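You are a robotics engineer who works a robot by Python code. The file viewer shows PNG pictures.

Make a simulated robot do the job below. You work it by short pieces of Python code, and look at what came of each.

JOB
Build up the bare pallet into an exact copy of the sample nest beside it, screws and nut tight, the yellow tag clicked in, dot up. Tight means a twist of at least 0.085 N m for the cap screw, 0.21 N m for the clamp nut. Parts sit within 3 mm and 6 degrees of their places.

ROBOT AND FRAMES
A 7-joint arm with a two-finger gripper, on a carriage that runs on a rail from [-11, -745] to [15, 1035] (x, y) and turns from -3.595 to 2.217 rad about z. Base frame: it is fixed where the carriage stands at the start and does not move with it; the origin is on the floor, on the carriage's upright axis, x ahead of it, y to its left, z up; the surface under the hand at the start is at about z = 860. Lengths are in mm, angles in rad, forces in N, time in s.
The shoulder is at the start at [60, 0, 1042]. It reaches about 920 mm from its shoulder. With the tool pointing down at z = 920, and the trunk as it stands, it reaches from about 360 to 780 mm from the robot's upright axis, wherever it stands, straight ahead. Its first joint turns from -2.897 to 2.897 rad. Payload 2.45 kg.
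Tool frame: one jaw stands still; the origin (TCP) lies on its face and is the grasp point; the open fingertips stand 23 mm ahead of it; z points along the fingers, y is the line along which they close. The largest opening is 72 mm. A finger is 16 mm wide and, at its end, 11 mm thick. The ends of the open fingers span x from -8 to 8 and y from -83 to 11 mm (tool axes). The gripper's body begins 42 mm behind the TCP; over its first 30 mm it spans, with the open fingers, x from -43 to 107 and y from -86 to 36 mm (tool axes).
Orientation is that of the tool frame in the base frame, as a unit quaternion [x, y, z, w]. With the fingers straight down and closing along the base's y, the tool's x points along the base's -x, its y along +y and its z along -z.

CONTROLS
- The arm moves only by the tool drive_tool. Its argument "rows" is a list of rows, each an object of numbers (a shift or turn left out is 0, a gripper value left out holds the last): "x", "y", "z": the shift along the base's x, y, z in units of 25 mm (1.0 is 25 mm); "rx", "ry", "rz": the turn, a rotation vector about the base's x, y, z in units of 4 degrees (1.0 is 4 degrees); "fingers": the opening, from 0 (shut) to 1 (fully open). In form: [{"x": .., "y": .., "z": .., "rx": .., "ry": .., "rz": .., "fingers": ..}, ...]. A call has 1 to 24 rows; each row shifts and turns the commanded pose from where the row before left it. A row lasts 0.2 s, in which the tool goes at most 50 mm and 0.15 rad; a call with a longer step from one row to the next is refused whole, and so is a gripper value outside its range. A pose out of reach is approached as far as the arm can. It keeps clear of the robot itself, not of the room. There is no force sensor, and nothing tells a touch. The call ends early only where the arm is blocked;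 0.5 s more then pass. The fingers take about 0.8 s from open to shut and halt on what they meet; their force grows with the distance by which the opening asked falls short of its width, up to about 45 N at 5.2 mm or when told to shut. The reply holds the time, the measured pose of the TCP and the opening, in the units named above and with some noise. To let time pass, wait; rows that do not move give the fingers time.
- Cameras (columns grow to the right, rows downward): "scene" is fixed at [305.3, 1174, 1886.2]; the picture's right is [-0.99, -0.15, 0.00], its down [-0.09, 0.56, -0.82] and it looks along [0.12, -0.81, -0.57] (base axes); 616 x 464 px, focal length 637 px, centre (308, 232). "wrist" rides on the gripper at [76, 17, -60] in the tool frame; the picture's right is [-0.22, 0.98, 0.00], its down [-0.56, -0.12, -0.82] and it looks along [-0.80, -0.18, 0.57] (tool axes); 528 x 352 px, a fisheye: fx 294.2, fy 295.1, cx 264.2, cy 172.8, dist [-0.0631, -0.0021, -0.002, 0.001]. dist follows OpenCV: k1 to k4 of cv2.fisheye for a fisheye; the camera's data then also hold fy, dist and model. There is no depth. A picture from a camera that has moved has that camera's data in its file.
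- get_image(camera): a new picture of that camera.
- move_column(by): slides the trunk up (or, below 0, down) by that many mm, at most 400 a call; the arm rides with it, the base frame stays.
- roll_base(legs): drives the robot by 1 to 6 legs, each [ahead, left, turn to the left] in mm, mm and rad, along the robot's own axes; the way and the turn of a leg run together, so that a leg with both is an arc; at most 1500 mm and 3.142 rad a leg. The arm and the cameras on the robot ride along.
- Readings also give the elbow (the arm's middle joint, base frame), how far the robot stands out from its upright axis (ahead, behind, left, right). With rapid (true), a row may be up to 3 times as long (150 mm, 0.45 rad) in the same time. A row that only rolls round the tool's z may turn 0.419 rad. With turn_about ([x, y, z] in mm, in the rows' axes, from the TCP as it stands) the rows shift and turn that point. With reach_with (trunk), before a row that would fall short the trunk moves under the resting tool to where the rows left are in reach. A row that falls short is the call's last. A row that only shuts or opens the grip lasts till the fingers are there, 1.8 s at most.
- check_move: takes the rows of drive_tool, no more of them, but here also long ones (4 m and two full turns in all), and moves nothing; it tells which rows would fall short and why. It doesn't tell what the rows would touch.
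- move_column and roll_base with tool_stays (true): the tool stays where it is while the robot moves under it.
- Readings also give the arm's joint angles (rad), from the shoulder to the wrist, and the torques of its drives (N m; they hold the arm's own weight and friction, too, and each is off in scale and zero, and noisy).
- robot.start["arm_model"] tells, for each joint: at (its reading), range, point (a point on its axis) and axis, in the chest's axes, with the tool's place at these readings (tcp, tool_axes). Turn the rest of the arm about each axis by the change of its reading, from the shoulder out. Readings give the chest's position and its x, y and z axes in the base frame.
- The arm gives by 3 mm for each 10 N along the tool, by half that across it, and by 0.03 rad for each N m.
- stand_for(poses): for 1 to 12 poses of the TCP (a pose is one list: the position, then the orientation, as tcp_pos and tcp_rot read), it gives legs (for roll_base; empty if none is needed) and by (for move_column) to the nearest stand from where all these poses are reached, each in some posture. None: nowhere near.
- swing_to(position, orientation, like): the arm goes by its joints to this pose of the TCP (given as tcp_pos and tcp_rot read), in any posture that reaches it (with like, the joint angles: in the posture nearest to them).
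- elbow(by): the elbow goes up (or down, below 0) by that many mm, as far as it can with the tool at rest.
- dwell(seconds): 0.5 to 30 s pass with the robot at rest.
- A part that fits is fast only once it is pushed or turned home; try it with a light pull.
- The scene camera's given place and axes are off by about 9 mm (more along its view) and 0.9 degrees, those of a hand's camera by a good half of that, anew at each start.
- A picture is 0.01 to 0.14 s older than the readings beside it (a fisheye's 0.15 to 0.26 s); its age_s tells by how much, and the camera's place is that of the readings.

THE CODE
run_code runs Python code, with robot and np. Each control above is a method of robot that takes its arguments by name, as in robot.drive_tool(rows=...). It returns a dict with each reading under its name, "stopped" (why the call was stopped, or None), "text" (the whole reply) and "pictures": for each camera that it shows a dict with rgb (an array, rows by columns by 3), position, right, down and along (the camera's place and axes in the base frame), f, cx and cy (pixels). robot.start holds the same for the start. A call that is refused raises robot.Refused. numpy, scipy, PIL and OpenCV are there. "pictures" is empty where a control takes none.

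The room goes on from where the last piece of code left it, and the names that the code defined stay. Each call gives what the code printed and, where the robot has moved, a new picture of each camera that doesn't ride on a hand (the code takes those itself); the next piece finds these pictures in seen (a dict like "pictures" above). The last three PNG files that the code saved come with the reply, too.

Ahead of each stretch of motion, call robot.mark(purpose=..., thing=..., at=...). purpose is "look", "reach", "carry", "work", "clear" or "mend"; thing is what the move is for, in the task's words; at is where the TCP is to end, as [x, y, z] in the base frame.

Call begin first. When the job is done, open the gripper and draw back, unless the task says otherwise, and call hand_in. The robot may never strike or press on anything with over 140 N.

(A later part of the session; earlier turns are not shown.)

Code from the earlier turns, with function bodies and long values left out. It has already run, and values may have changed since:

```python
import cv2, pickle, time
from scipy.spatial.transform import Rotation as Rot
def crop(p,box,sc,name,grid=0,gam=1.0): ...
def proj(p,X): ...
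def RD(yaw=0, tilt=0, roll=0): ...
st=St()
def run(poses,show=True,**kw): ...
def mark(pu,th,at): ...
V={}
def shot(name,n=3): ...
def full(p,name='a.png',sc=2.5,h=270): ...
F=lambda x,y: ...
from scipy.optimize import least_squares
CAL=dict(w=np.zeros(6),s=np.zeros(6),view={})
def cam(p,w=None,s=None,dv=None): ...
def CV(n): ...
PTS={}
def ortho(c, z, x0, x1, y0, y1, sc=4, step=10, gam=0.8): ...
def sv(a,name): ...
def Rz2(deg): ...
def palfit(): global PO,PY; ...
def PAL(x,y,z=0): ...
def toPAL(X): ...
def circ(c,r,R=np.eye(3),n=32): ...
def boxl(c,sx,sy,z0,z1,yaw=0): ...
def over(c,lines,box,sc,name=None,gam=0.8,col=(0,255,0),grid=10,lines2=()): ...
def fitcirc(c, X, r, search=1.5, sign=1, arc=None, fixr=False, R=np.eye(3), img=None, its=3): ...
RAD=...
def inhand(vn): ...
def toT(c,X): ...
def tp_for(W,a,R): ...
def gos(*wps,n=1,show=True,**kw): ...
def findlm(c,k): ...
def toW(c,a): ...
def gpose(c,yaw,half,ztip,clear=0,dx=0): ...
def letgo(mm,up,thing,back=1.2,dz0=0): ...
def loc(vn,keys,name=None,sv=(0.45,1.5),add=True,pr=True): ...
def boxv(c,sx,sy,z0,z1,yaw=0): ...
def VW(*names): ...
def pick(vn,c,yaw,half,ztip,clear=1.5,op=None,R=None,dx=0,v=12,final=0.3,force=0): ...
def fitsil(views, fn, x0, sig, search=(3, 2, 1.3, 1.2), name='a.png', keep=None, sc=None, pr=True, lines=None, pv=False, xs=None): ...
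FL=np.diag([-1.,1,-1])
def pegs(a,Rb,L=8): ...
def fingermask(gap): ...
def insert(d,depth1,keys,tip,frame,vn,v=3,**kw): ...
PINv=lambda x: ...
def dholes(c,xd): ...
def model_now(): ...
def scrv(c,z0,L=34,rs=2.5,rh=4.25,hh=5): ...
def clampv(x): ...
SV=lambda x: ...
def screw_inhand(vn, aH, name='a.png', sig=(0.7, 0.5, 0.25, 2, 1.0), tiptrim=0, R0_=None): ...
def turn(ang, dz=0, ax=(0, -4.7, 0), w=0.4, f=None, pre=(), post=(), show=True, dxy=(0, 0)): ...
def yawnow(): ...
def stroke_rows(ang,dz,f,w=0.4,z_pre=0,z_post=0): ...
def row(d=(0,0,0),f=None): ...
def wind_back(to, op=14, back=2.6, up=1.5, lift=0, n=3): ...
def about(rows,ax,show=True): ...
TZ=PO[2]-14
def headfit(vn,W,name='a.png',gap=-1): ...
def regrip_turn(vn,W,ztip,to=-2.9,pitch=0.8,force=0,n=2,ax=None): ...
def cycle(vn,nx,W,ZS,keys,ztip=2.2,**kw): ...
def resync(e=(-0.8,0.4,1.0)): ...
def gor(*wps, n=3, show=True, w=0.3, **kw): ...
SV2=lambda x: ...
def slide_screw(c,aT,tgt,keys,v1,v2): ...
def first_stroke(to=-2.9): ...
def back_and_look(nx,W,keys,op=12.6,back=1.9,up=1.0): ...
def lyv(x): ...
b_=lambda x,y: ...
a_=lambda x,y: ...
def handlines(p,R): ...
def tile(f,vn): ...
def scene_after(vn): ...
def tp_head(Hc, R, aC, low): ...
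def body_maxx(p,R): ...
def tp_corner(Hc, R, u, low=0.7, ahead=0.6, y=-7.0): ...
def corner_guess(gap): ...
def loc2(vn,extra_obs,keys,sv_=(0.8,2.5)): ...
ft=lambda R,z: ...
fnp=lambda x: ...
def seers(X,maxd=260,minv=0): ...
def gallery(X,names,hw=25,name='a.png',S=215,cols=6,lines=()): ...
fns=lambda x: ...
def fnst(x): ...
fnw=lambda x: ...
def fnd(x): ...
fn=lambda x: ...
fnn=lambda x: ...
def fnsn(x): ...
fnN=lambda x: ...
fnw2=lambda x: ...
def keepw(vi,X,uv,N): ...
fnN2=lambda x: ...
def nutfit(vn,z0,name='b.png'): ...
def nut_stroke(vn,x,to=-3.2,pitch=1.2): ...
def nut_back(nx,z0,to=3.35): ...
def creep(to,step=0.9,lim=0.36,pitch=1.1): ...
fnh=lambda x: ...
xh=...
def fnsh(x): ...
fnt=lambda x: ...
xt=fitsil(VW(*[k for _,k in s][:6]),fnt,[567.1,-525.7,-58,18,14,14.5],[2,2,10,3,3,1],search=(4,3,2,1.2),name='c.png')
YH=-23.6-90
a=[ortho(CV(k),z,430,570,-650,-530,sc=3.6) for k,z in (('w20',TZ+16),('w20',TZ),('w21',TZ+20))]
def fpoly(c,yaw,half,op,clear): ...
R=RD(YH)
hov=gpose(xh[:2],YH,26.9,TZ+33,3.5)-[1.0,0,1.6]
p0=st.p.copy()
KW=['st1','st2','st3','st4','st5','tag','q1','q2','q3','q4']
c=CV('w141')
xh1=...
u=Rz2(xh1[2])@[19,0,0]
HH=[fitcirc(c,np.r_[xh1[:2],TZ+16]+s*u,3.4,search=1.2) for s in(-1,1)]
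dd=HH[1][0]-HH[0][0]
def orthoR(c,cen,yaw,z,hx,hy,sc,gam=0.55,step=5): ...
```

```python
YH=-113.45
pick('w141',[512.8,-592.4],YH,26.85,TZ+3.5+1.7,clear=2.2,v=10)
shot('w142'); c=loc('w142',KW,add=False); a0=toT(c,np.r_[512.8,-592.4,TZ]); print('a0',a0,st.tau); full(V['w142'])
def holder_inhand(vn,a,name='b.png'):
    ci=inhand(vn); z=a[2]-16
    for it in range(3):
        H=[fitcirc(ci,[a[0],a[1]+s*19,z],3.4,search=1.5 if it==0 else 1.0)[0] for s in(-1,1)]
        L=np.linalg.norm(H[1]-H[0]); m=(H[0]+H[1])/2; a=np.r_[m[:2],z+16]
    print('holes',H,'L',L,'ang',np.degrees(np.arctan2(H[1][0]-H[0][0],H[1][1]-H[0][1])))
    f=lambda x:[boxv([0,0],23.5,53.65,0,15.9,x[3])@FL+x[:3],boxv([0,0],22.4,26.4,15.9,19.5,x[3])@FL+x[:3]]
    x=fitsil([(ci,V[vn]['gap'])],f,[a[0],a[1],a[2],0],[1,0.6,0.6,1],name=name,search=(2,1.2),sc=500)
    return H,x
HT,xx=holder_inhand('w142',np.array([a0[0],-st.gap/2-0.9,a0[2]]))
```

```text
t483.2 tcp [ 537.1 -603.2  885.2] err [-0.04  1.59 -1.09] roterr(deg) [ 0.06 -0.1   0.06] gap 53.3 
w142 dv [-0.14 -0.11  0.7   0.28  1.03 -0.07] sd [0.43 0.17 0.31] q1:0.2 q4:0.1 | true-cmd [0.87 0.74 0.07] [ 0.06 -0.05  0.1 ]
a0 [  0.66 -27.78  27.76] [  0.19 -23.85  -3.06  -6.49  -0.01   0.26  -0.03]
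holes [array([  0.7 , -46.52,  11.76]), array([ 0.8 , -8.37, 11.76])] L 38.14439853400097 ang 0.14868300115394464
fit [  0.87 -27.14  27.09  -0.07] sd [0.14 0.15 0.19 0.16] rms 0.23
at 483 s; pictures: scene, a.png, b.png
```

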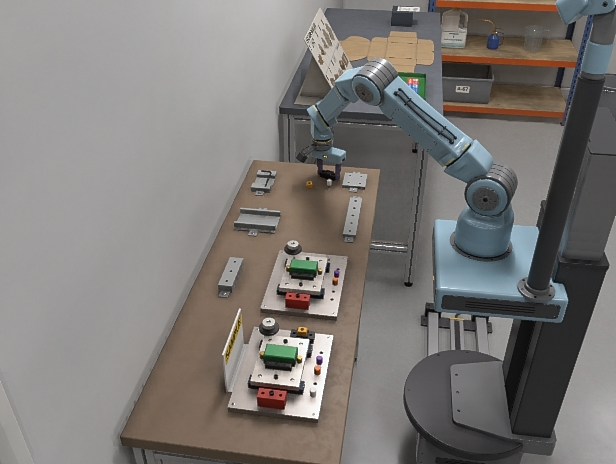

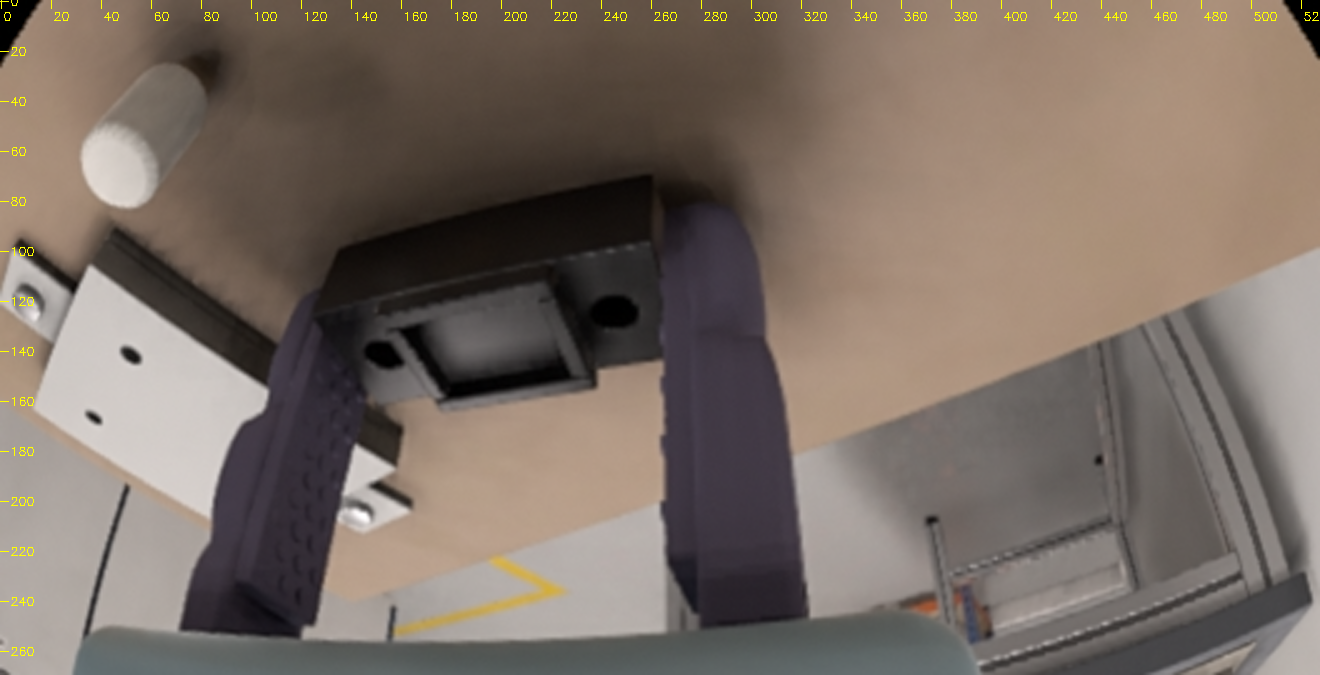

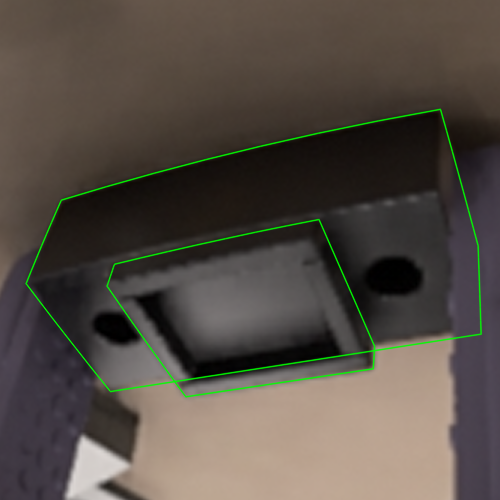

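```python
tipH=np.array([0.9,-27.3,27.3]); HC=PAL(-29.95,-95.0,0); print(PY)
YP=-90+(PY if abs(PY)>0.1 else np.degrees(PY))
R=RD(YP-0.15); tp=tp_for(HC+[0,0,12.5],tipH,R)-[0.8,0.5,1.5]
mark('carry','tag holder',tp-[0,0,12.5])
p0=st.p.copy()
gos((p0+[0,0,18],None,None,12),(p0+[-1,12,52],RD(YH+1)),(tp+[0,-42,26],R),(tp+[0,-3,14],R,None,24),(tp,R,None,10),n=3,blend=0.5)
KP=['ph1','c00','c10','st1','st2','st3','st4','st5','tag','q1','q2','q3','q4']
shot('w143'); c=loc('w143',KP,'c.png',add=False); print(toPAL(toW(c,tipH)),[toPAL(toW(c,tipH+[0,s*19,0])) for s in(-1,1)]); full(V['w143'])
HT,xx=holder_inhand('w143',tipH)
```

```text
-0.8468986748743464
t487.3 tcp [ 505.7 -137.3  910.9] err [0.42 2.53 0.01] roterr(deg) [-0.08  0.24  0.02] gap 53.3 
w143 dv [ 0.78  0.05 -0.39  1.87 -0.69  3.65] sd [0.33 0.17 0.35] ph1:0.1 st5:0.3 | true-cmd [ 2.06  2.34 -0.02] [0.08 0.2  0.19]
[-28.82 -93.19  11.08] [array([-47.82, -93.21,  11.14]), array([ -9.82, -93.18,  11.01])]
holes [array([  0.88, -46.13,  11.3 ]), array([ 1.23, -8.18, 11.3 ])] L 37.94545576242939 ang 0.5329432133391251
fit [  0.89 -27.03  27.    -0.1 ] sd [0.15 0.17 0.18 0.18] rms 0.23
at 487 s; pictures: scene, c.png, a.png, b.png
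```

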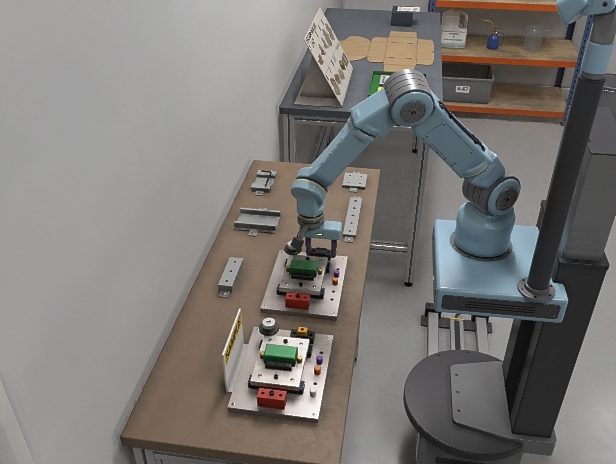

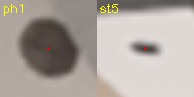

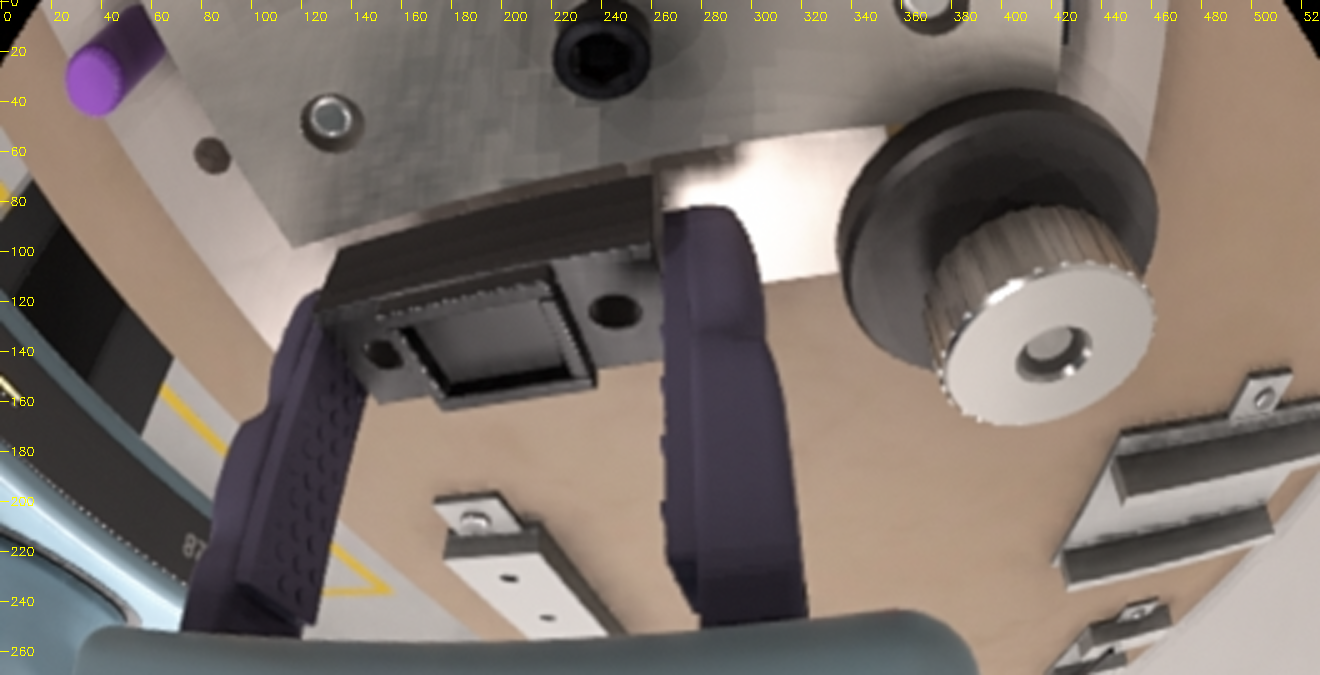

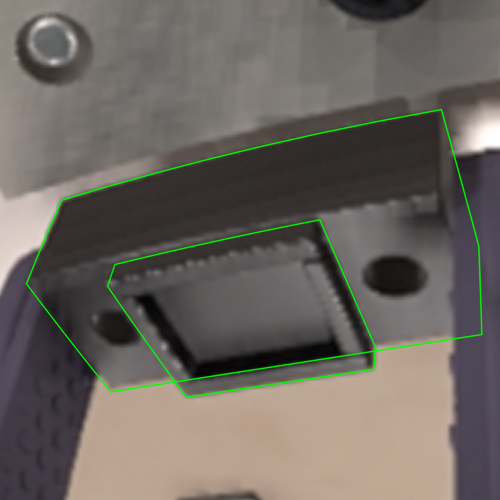

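```python
c=CV('w143')
def onplane(c,uv,z):
    o=least_squares(lambda x:proj(c,np.array([x[0],x[1],z]))-uv,c['position'][:2]+c['along'][:2]*80); return np.r_[o.x,z]
g=onplane(c,F(331,122),PO[2]+28); print(toPAL(g))
for vn in ['w118','w119','w120','w121','w135','w137','w139','w143']:
    if vn not in CAL['view']: continue
    X,r,e=fitcirc(CV(vn),g,4.1,search=1.2,sign=0); print(vn,toPAL(X),round(r,2),round(e,2))
gallery(g,['w118','w119','w120','w121','w143','w131'],9,'a.png',lines=[circ(g,4.1)])
print('nut',fitsil(VW('w143'),fnN2,[43.9,-86,35],[2,2,0.3],search=(3,2,1.2),name='b.png',sc=400,pr=False))
print('stud top',toPAL(fitcirc(c,PAL(43.9,-86,47.9),3.0,search=1.0,sign=0,arc=(180,360))[0]), 'nut hole',toPAL(fitcirc(c,PAL(43.9,-86,50),4.8,search=1.0,sign=0)[0]))
```

```text
[-33.51 -51.74  28.  ]
w118 [-33.63 -52.44  28.  ] 4.23 0.08
w119 [-33.65 -52.46  28.  ] 4.22 0.09
w120 [-33.69 -52.49  28.  ] 4.25 0.07
w121 [-33.58 -52.5   28.  ] 4.21 0.17
w143 [-33.94 -52.29  28.  ] 3.92 0.22
nut [ 44.35 -85.65  34.73]
stud top [ 44.07 -85.03  47.9 ] nut hole [ 44.04 -85.15  50.  ]
at 487 s; pictures: a.png, b.png
```

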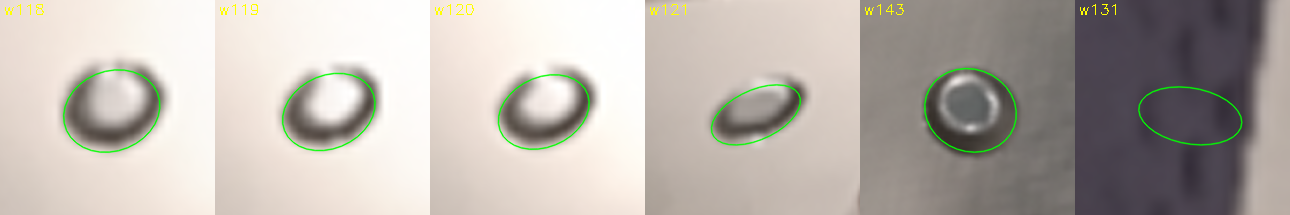

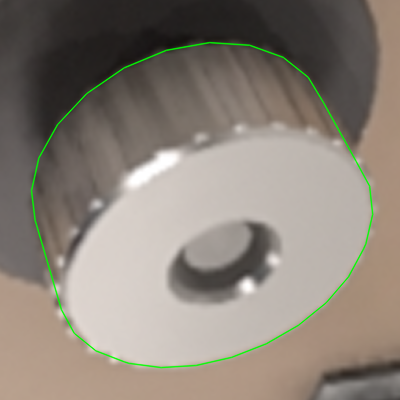

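```python
DH=PAL(-33.65,-52.47,28); NUT=np.array([43.95,-86.0,35.0])
def loc2(vn,keys,circs=(),nut=True,sv_=(0.6,2.0)):
    c=loc(vn,keys,add=False,pr=False,sv=sv_); X=[];U=[];W=[]
    m=cv2.distanceTransform(1-fingermask(V[vn]['gap']),cv2.DIST_L2,3)
    for k in keys:
        u=proj(c,PTS[k]); rp=np.linalg.norm(proj(c,circ(PTS[k],RAD[k]))-u,axis=1).max()
        if not(rp<u[0]<527-rp and rp<u[1]<240) or m[int(u[1]),int(u[0])]<rp+1: continue
        uv=findlm(c,k)
        if uv is not None and np.linalg.norm(uv-u)<1.2: X.append(PTS[k]);U.append(uv);W.append(0.4 if RAD[k]<1.5 else 0.25)
    for P,r in circs:
        Q,rr,e=fitcirc(c,P,r,search=1.2,sign=0); X.append(P);U.append(proj(c,Q));W.append(0.4)
    if nut:
        x=fitsil(VW(vn),fnN2,NUT,[2,2,0.1],search=(3,2,1.2),name=None,pr=False); X.append(PAL(NUT[0],NUT[1],NUT[2]+10));U.append(proj(c,PAL(x[0],x[1],x[2]+10)));W.append(0.6)
    X=np.array(X);U=np.array(U);W=np.array(W)[:,None]
    f=lambda d:np.r_[((proj(cam(V[vn],dv=d),X)-U)/W).ravel(),d[:3]/sv_[0],d[3:]/sv_[1]]
    o=least_squares(f,CAL['view'][vn],loss='soft_l1',f_scale=1.5); CAL['view'][vn]=o.x; c=CV(vn)
    print(vn,'dv',o.x,'res',np.linalg.norm(proj(c,X)-U,axis=1),'true-cmd',c['Tp']-V[vn]['cp'],np.degrees((c['TR']*V[vn]['cR'].inv()).as_rotvec()))
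    return c
c=loc2('w143',KP,[(DH,4.1)])
tipH=np.array([0.95,-27.15,27.15])
print([toPAL(toW(c,tipH+[0,s*19,0])) for s in(-1,1)])
```

```text
w143 dv [ 0.79 -0.27 -0.48  1.91 -0.95  1.12] res [0.44 0.58 0.6  1.08] true-cmd [ 2.07  2.02 -0.1 ] [0.08 0.19 0.05]
[array([-47.65, -93.36,  11.2 ]), array([ -9.65, -93.43,  11.08])]
at 487 s; pictures: none, as the robot has not moved
```

```python
d=HC[:2]-toW(c,tipH)[:2]; print(d); d=np.r_[d,0]
gos((st.p+d+[0,0,-1.0],None,None,3),(st.p+d+[0,0,-7.5],None),v=3,n=3)
shot('w144'); c=loc2('w144',KP,[(DH,4.1)]); print([toPAL(toW(c,tipH+[0,s*19,0])) for s in(-1,1)],st.tau); full(V['w144'])
HT,xx=holder_inhand('w144',tipH)
```

```text
[-1.33 -1.58]
t488.8 tcp [ 504.2 -139.9  903.3] err [ 0.25  1.52 -0.09] roterr(deg) [ 0.24  0.08 -0.14] gap 53.3 
w144 dv [ 0.28 -0.15 -0.23 -0.37  1.07 -1.01] res [0.22 0.57 0.35] true-cmd [1.82 1.94 0.29] [ 0.2   0.15 -0.18]
[array([-49.17, -94.81,   4.07]), array([-11.18, -95.03,   3.97])] [  1.29 -19.17  -3.03  -4.63  -0.26  -0.04  -0.04]
holes [array([  0.99, -46.03,  11.15]), array([ 1.39, -8.14, 11.15])] L 37.88921594461062 ang 0.6063454459979916
fit [ -0.41 -27.7   27.92   0.3 ] sd [0.17 0.14 0.18 0.23] rms 0.29
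at 489 s; pictures: scene, a.png, b.png
```

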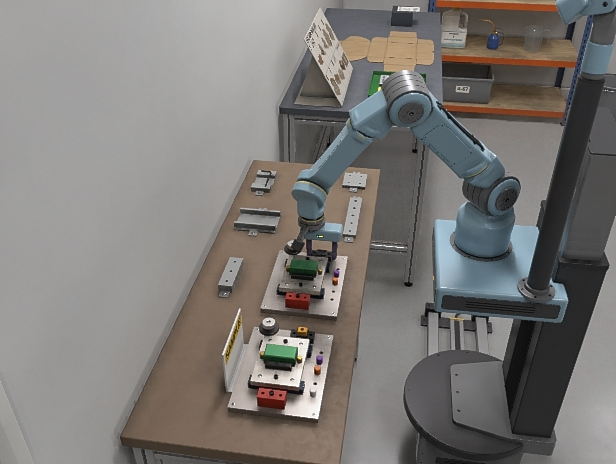

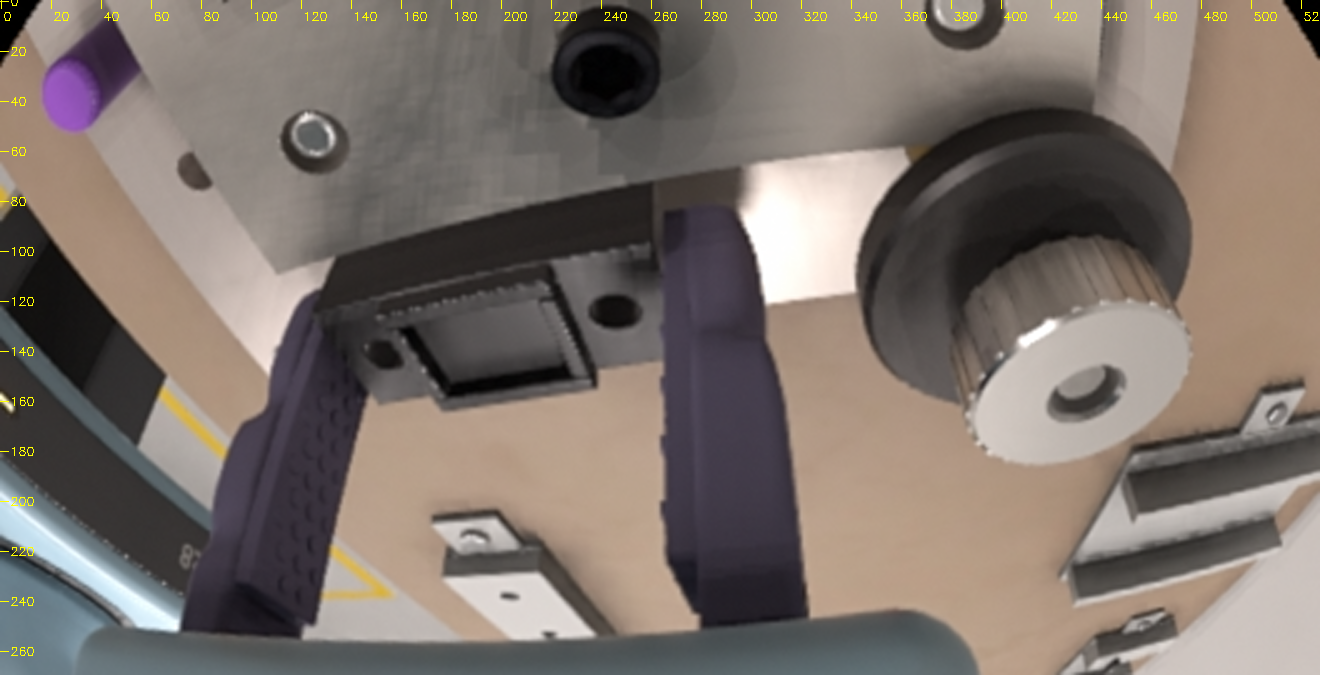

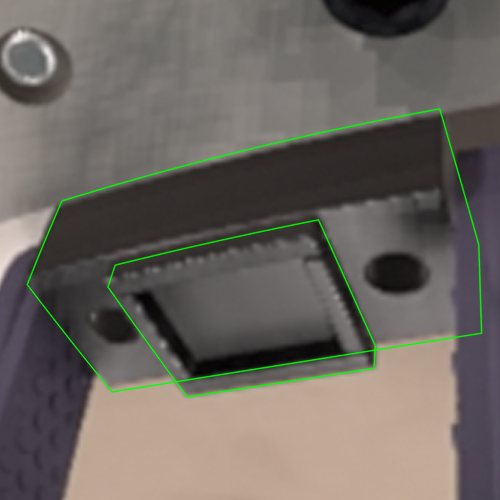

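```python
mark('work','tag holder',st.p+[0,0,-4])
gos((st.p+[0,0,-7.5],None),v=3,n=3)
shot('w145'); c=loc2('w145',KP,[(DH,4.1)]); print([toPAL(toW(c,tipH+[0,s*19,0])) for s in(-1,1)],st.tau); full(V['w145'])
print([toPAL(fitcirc(c,PAL(x,-95,16),3.4,search=1.2)[0]) for x in(-49,-11)])
```

```text
t490.3 tcp [ 504.4 -138.2  901.3] err [0.45 3.22 5.41] roterr(deg) [ 0.24  0.08 -0.14] gap 53.3 
w145 dv [ 0.75 -0.36 -0.62  0.07  0.54 -1.96] res [0.21 0.59 0.3 ] true-cmd [2.15 1.82 4.14] [ 0.25  0.17 -0.27]
[array([-48.85, -94.83,   0.43]), array([-10.85, -95.11,   0.32])] [  1.89 -14.92  -2.48  -3.33  -0.3   -0.23   0.03]
[array([-49.06, -95.29,  16.  ]), array([-10.89, -95.05,  16.  ])]
at 490 s; pictures: scene, a.png
```

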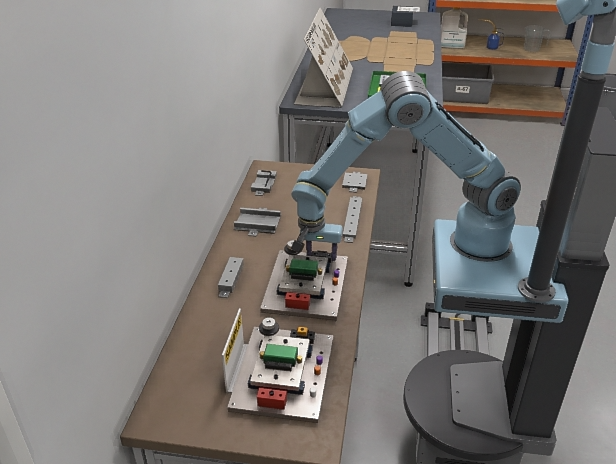

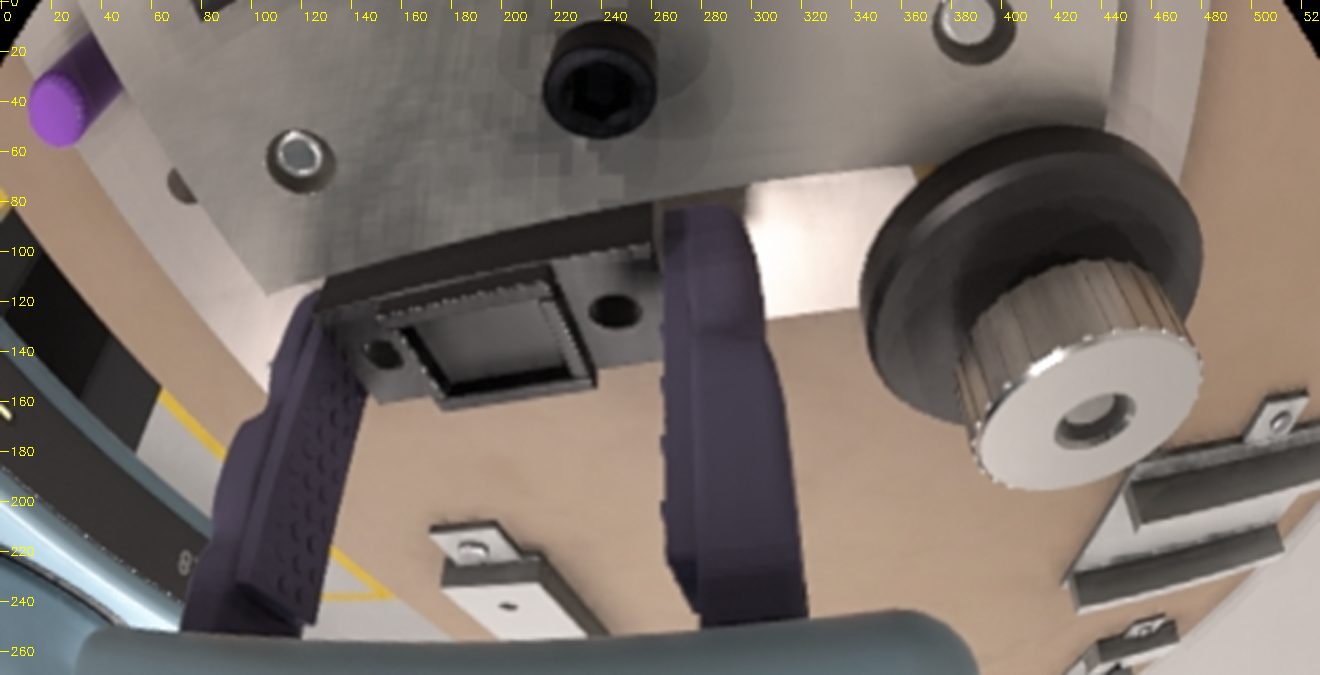

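```python
letgo(60,30,'tag holder',dz0=3.5)
YT=-71.6; R=RD(YT); hov=gpose(xt[:2],YT,8,TZ+14+13,4)-[1.2,1.0,1.0]
mark('reach','yellow tag',gpose(xt[:2],YT,8,TZ+6.7,0.3))
p0=st.p.copy()
gos((p0+[0,-35,6],RD(-89),56/72),([hov[0]-8,hov[1]+45,934],RD(YT-1),25/72),(hov+[0,0,12],R,None,22),(hov,R,None,12),n=3,blend=0.6)
KW=['st1','st2','st3','st4','st5','tag','q1','q2','q3','q4']
shot('w146'); c=loc('w146',KW,'b.png',add=False); full(V['w146']); print(st.q)
xt1=fitsil(VW('w146'),fnt,[xt[0],xt[1],xt[2],19.6,15.8,13.9],[2,2,3,0.4,0.4,0.3],search=(3,2,1.2),name='c.png')
```

```text
t492.0 tcp [ 506.2 -140.6  928.3] err [ 1.05  0.84 -1.09] roterr(deg) [0.25 0.24 0.35] gap 59.9 
t495.2 tcp [ 579.  -521.9  907.5] err [ 0.82  0.8  -0.09] roterr(deg) [ 0.25 -0.04  0.15] gap 25.6 
w146 dv [ 0.92 -0.1   1.18 -0.04 -0.18 -1.37] sd [0.1  0.2  0.24] tag:0.1 q1:0.1 q2:0.0 q3:0.1 q4:0.1 | true-cmd [2.86 0.35 1.57] [0.27 0.02 0.03]
[ 0.25  0.83 -0.3   1.54  0.06  0.95  0.33]
fit [ 567.23 -525.13  -72.19   19.66   15.71   13.78] sd [0.07 0.26 0.64 0.27 0.16 0.28] rms 0.23
at 495 s; pictures: scene, b.png, a.png, c.png
```

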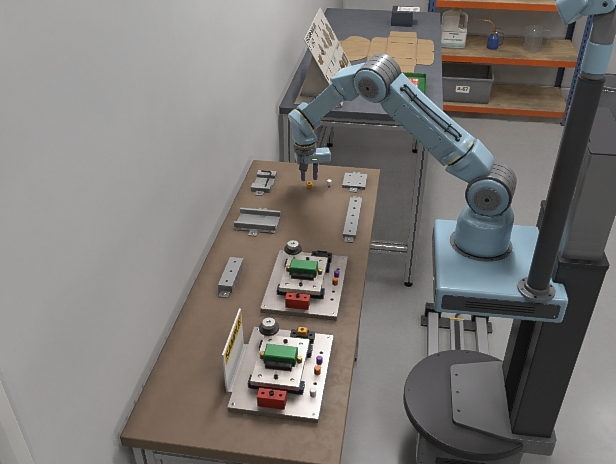

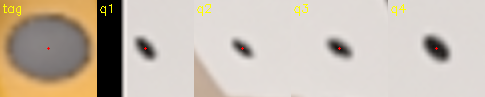

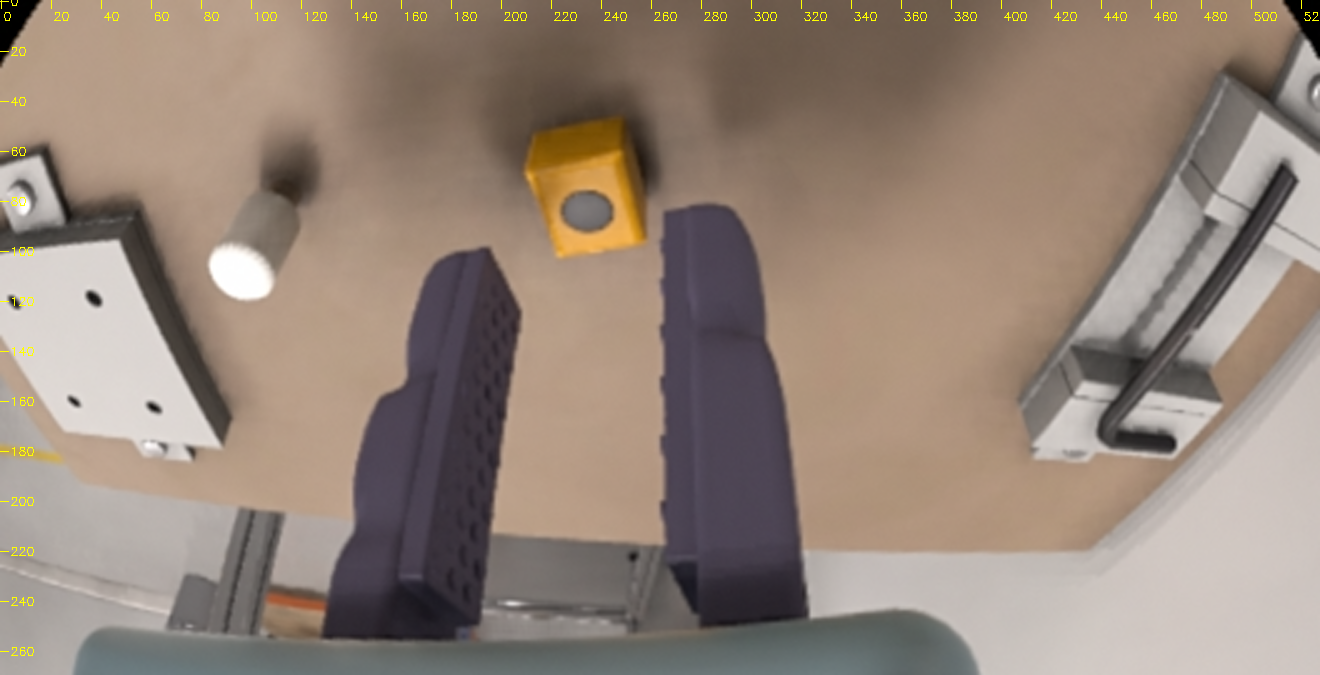

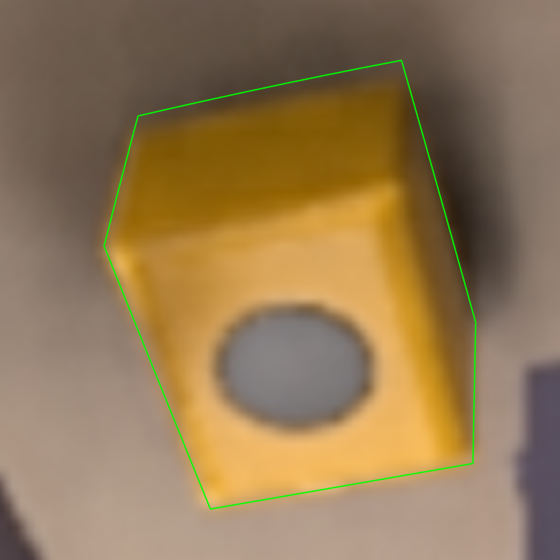

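```python
def yview(vn,c=None):
    c=dict(CV(vn) if c is None else c); a=c['rgb'].astype(np.float32); s=(a[...,0]-a[...,2])/(a[...,0]+a[...,2]+20)
    c['rgb']=np.repeat(np.clip((s-0.1)*500,0,255)[...,None],3,2); return (c,V[vn]['gap'])
fnt2=lambda x:[boxv(x[:2],x[3],x[4],TZ+x[6],TZ+x[5],x[2])]
xt2=fitsil([yview(k) for k in('w146','w123','w122','w16','w45','w15')],fnt2,[xt[0],xt[1],xt[2],19.6,15.8,13.9,1],[2,2,3,1,1,1,2],search=(3,2,1.2),name='b.png')
P=boxl(xt2[:2],xt2[3],xt2[4],TZ+xt2[6],TZ+xt2[5],xt2[2])
gallery(np.r_[xt2[:2],TZ+7],['w146','w123','w122','w16','w45','w117'],17,'a.png',S=430,cols=3,lines=P)
print(PTS['tag'],fitcirc(CV('w146'),np.r_[xt2[:2],TZ+14],4.3,search=1.2,sign=0))
```

```text
fit [ 567.26 -525.66  -73.02   19.53   15.38   13.52    0.99] sd [0.06 0.06 0.41 0.14 0.11 0.14 0.08] rms 0.23
[ 567.3  -525.82  872.68] (array([ 567.27, -525.85,  872.59]), np.float64(4.579482014152858), 0.08273407541523889)
at 495 s; pictures: b.png, a.png
```

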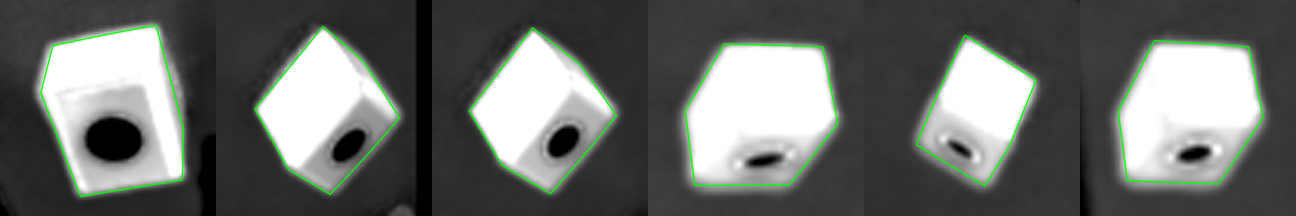

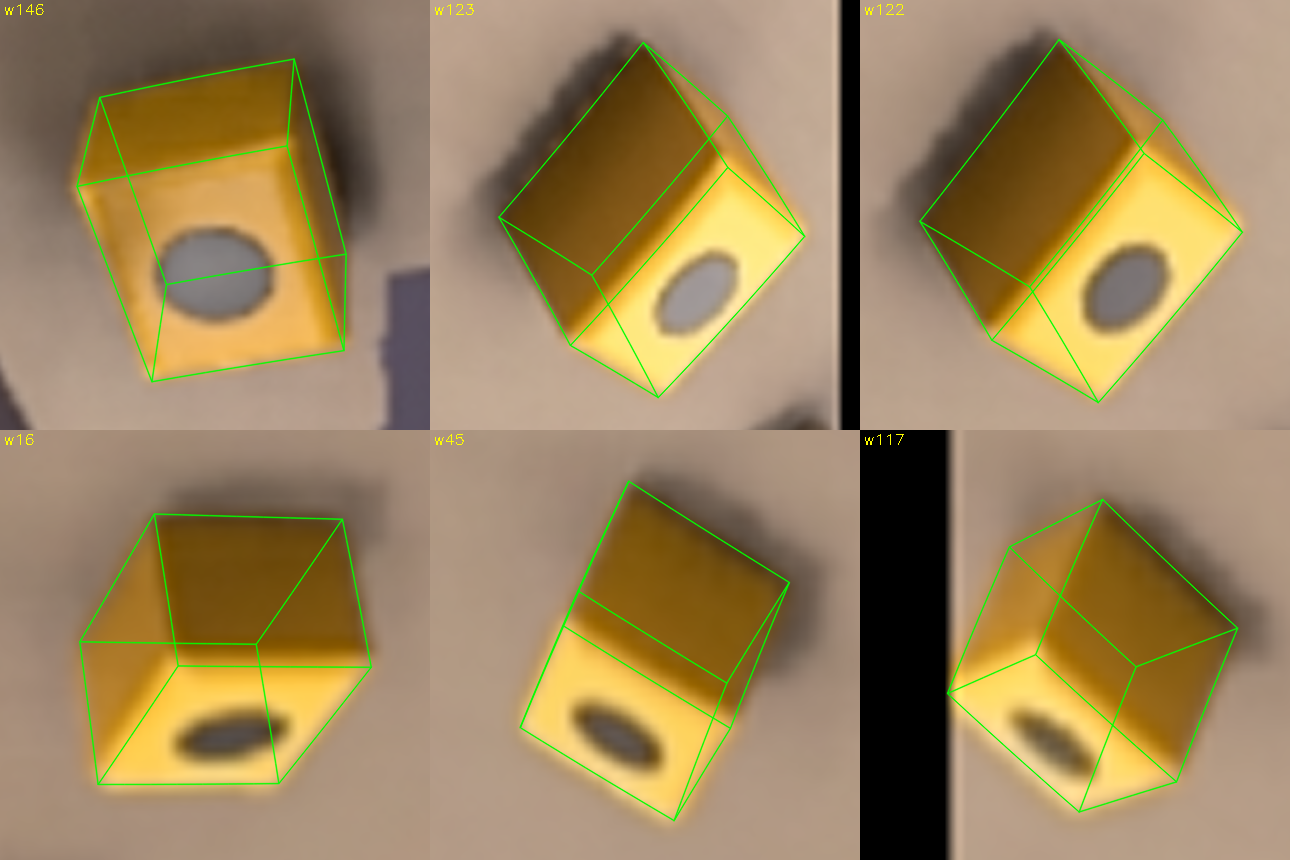

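```python
YT=-72.5
pick('w146',[567.27,-525.8],YT,7.9,TZ+5.3+1.7,clear=2.0,v=10)
shot('w147'); c=loc('w147',[k for k in KW if k!='tag'],add=False); a0=toT(c,np.r_[567.27,-525.8,TZ]); print('a0',a0,st.tau); full(V['w147'])
def tag_inhand(vn,a,name='b.png'):
    f=lambda x:[Rot.from_euler('y',x[4],degrees=True).apply(boxv([0,0],19.55,15.45,1.0,13.5,x[3])@FL+[0,0,9])-[0,0,9]+x[:3]]
    x=fitsil([yview(vn,inhand(vn))],f,[a[0],a[1],a[2],0,0],[1,0.6,0.4,1,1.5],name=name,search=(2,1.2),sc=400)
    dot=fitcirc(inhand(vn),x[:3]-[0,0,14],4.55,search=1.2,sign=0); print('dot',dot); return x,dot[0]
xx,dot=tag_inhand('w147',np.array([a0[0],-st.gap/2-0.9,a0[2]]))
```

```text
t497.2 tcp [ 572.7 -523.1  887.1] err [-0.1   0.4   0.07] roterr(deg) [ 0.25 -0.04  0.34] gap 15.0 
w147 dv [ 0.18  0.32 -0.28 -0.18 -0.28 -0.3 ] sd [0.32 0.32 0.27] q2:0.1 q3:0.1 q4:0.1 | true-cmd [1.99 0.34 0.11] [ 0.23 -0.03  0.32]
a0 [-0.31 -8.01 28.53] [ -0.05 -24.19  -1.87  -6.61  -0.02   0.08  -0.01]
fit [ 0.42 -8.34 28.63 -0.42  0.06] sd [0.24 0.19 0.31 0.75 1.3 ] rms 0.19
dot (array([-0.07, -8.28, 14.63]), np.float64(4.548120826638346), 0.06874480624706857)
at 497 s; pictures: scene, a.png, b.png
```

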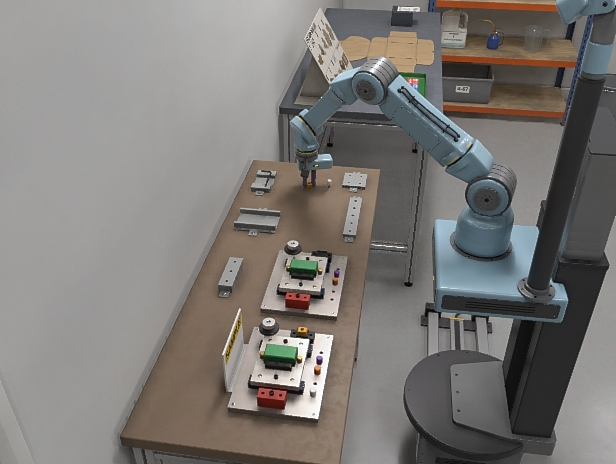

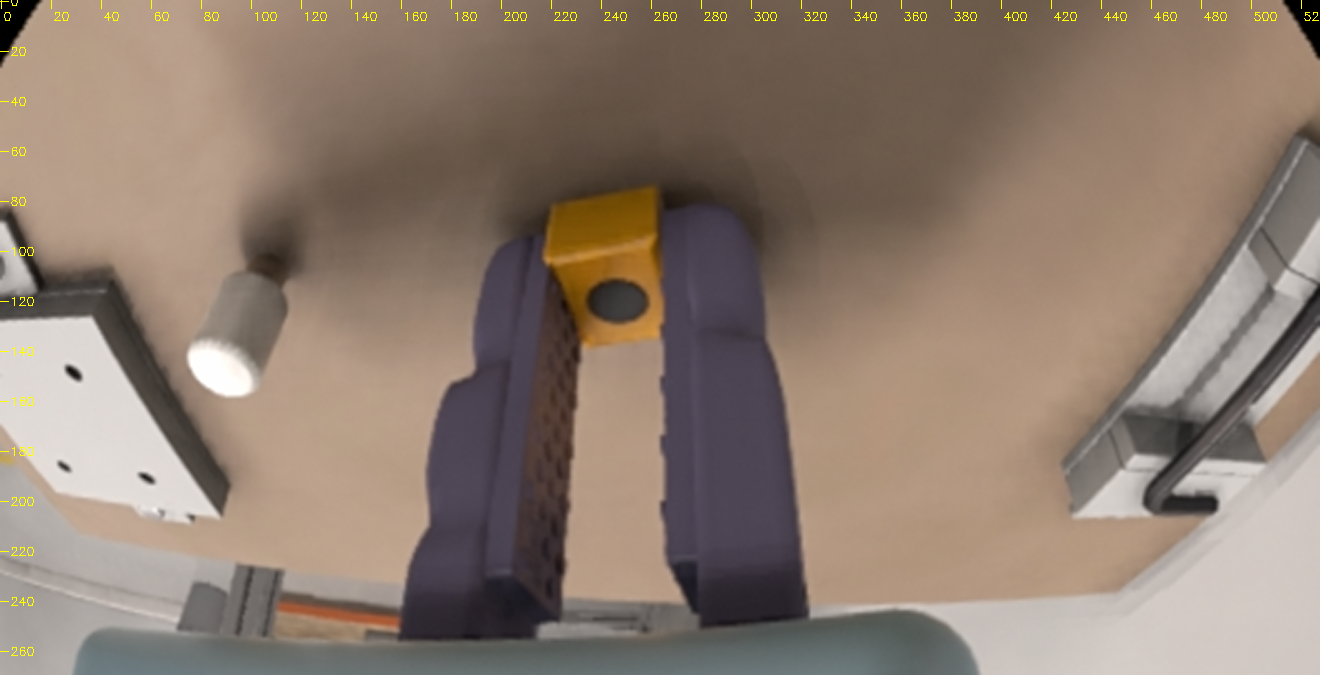

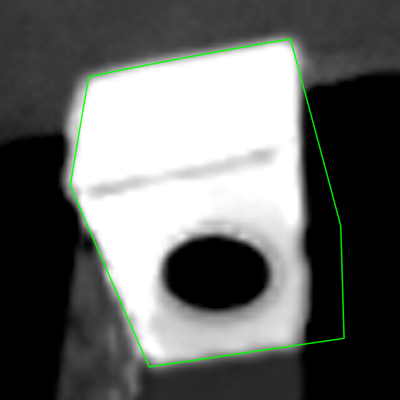

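```python
mark('reach','yellow tag',st.p+[0,0,2.2])
p0=st.p.copy(); b_=st.R.apply([0,0.8,0])
run([(p0+b_*0.5,st.R,20/72),(p0+b_+[0,0,2.2],st.R,20/72),(p0+b_*0.5+[0,0,2.2],st.R,20/72),(p0+[0,0,2.2],st.R,0),(p0+[0,0,2.2],st.R,0),(p0+[0,0,2.2],st.R,0)])
shot('w148'); c=loc('w148',[k for k in KW if k!='tag'],add=False); a0=toT(c,np.r_[567.27,-525.8,TZ]); print('a0',a0,st.tau); full(V['w148'])
xx,dot=tag_inhand('w148',np.array([a0[0],-st.gap/2-0.9,a0[2]]))
```

```text
t499.2 tcp [ 572.9 -523.4  887.5] err [ 0.1   0.1  -1.73] roterr(deg) [ 0.25 -0.04  0.34] gap 15.0 
w148 dv [ 0.15 -0.09  1.03 -0.71  1.03  0.28] sd [0.33 0.31 0.33] q2:0.1 q3:0.3 q4:0.1 | true-cmd [ 1.06  0.05 -0.25] [0.18 0.03 0.3 ]
a0 [-0.32 -7.01 30.38] [  0.57 -23.96  -2.03  -6.61  -0.02   0.07   0.01]
fit [ 0.3  -8.47 30.43 -0.25  0.17] sd [0.24 0.22 0.31 0.74 1.31] rms 0.20
dot (array([-0.17, -8.27, 16.43]), np.float64(4.530259656923384), 0.06503432304362523)
at 499 s; pictures: scene, a.png, b.png
```

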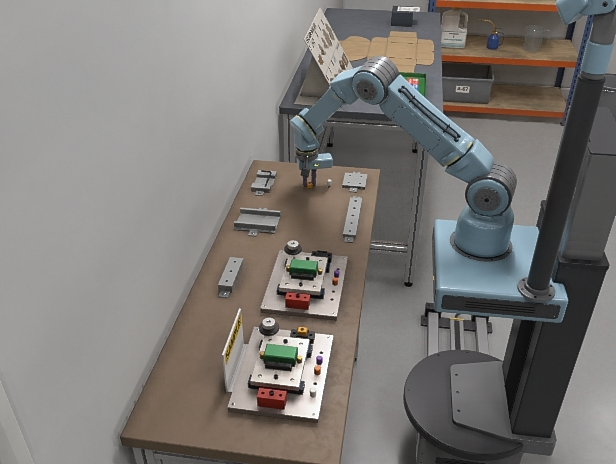

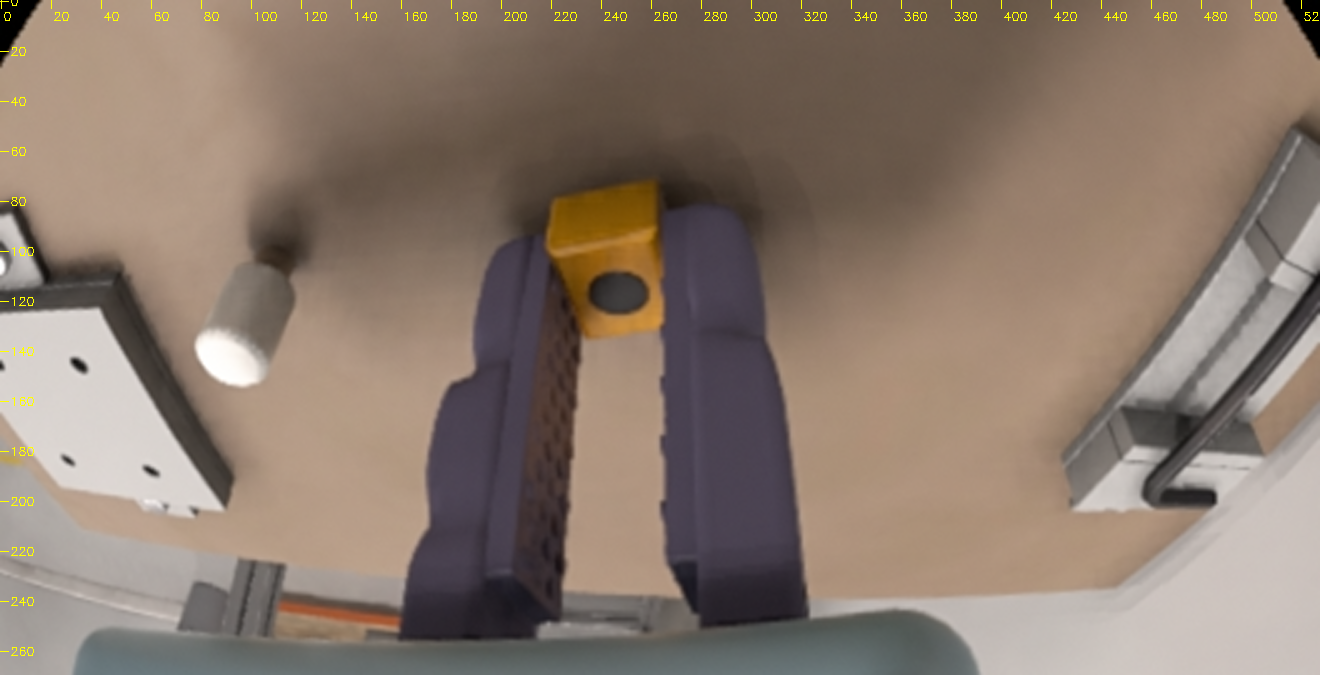

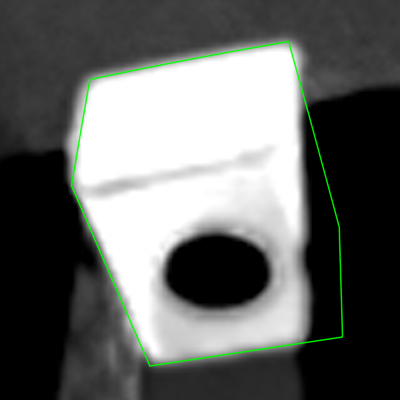

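```python
tipT=np.array([-0.15,-8.3,30.4]); TC=PAL(-29.98,-95.15,0)
R=RD(PY-0.25); tp=tp_for(TC+[0,0,26],tipT,R)-[1.6,0.8,1.0]
mark('carry','yellow tag',tp-[0,0,10])
p0=st.p.copy()
gos((p0+[0,0,14],None,None,12),(p0+[-6,25,56],RD(YT+5)),(tp+[5,-38,20],RD(-4)),(tp+[0,-2,11],R,None,24),(tp,R,None,10),n=3,blend=0.5)
KP=['ph1','c00','c10','h1','h2','h3','RSa','RSb','ph4','ph5']
shot('w149'); c=loc('w149',KP,'c.png',add=False); print(toPAL(toW(c,tipT))); full(V['w149'])
xx,dot=tag_inhand('w149',tipT)
```

```text
t502.9 tcp [ 478.8 -130.4  927.7] err [ 1.62  0.21 -0.29] roterr(deg) [0.   0.34 0.29] gap 15.0 
w149 dv [-0.01 -0.08 -0.01 -0.1   0.03 -0.14] sd [0.42 0.31 0.32] h2:0.1 h3:0.0 | true-cmd [ 1.46  0.35 -0.53] [-0.01  0.33  0.23]
[-30.25 -95.61  24.47]
fit [ 1.02 -8.5  30.41  0.02 -0.07] sd [0.23 0.23 0.32 0.68 1.33] rms 0.19
dot (array([-0.14, -8.27, 16.41]), np.float64(4.465466554242266), 0.06910368734781205)
at 503 s; pictures: scene, c.png, a.png, b.png
```

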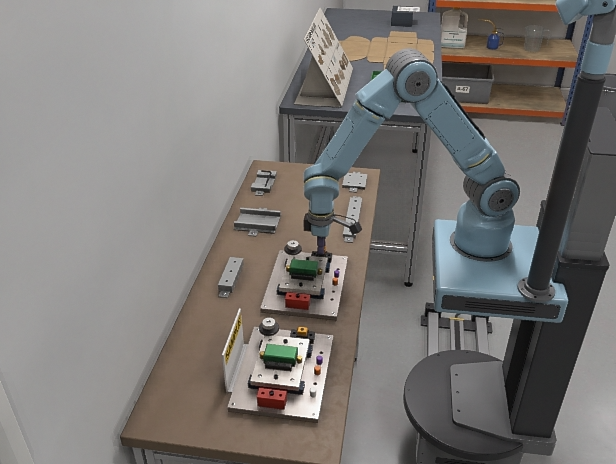

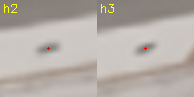

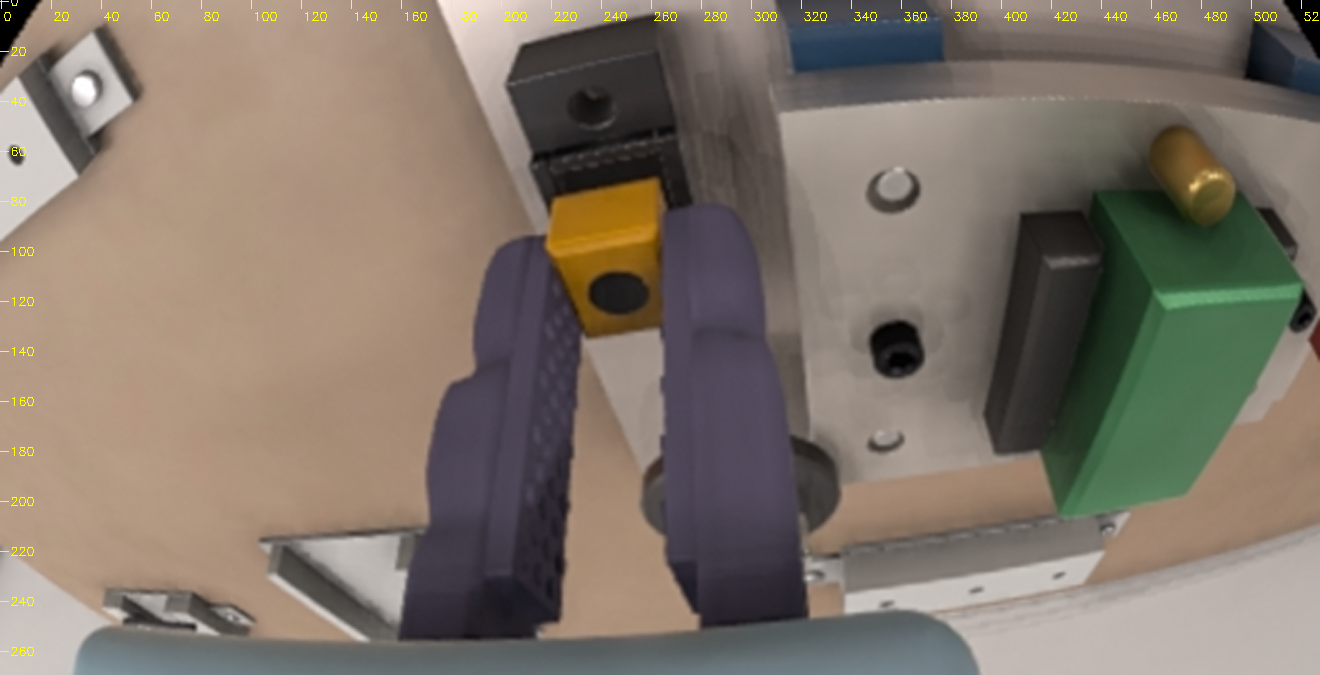

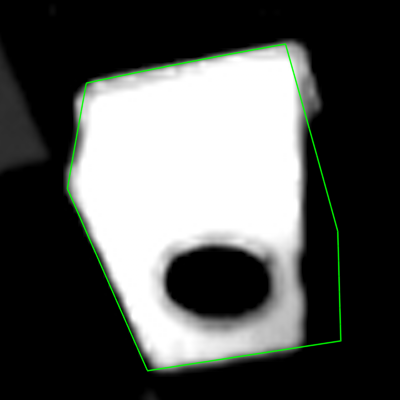

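```python
g=onplane(c,F(885,440),PO[2]+28)
L=[toPAL(fitcirc(CV(vn),g,4.1,search=1.2,sign=0)[0]) for vn in ['w129','w130','w133','w144','w145','w126','w149']]; print(np.array(L))
DH2=PAL(34.3,-52.45,28)
c=loc2('w149',KP+['st5'],[(DH,4.1),(DH2,4.1)],nut=False)
print('holder hole',toPAL(fitcirc(c,PAL(-49,-95.1,16),3.5,search=1.2,sign=0)[0]), 'tag',toPAL(toW(c,tipT)),np.degrees((c['TR']*RD(PY).inv()).as_rotvec()))
Lh=boxl(TC,53.7,23.6,PO[2],PO[2]+16,PY)+boxl(TC,26.5,22.8,PO[2]+16,PO[2]+20,PY)+boxl(TC,21,17,PO[2]+20,PO[2]+20,PY)
over(c,Lh,(195,0,285,100),10,'a.png',gam=0.55,lines2=[circ(PAL(-49,-95.1,16),3.4)]);
```

```text
[[ 34.26 -52.23  28.  ]
 [ 34.19 -52.3   28.  ]
 [ 34.54 -52.11  28.  ]
 [ 34.34 -52.28  28.  ]
 [ 34.43 -52.41  28.  ]
 [ 34.28 -52.25  28.  ]
 [ 33.99 -52.61  28.  ]]
w149 dv [ 0.32  0.13 -0.25  0.19 -0.46 -0.41] res [0.13 0.09 0.11 0.2  0.25] true-cmd [ 1.79  0.56 -0.77] [0.   0.3  0.22]
holder hole [-49.31 -95.82  16.  ] tag [-29.92 -95.39  24.23] [ 0.    0.3  -0.03]
at 503 s; pictures: a.png
```

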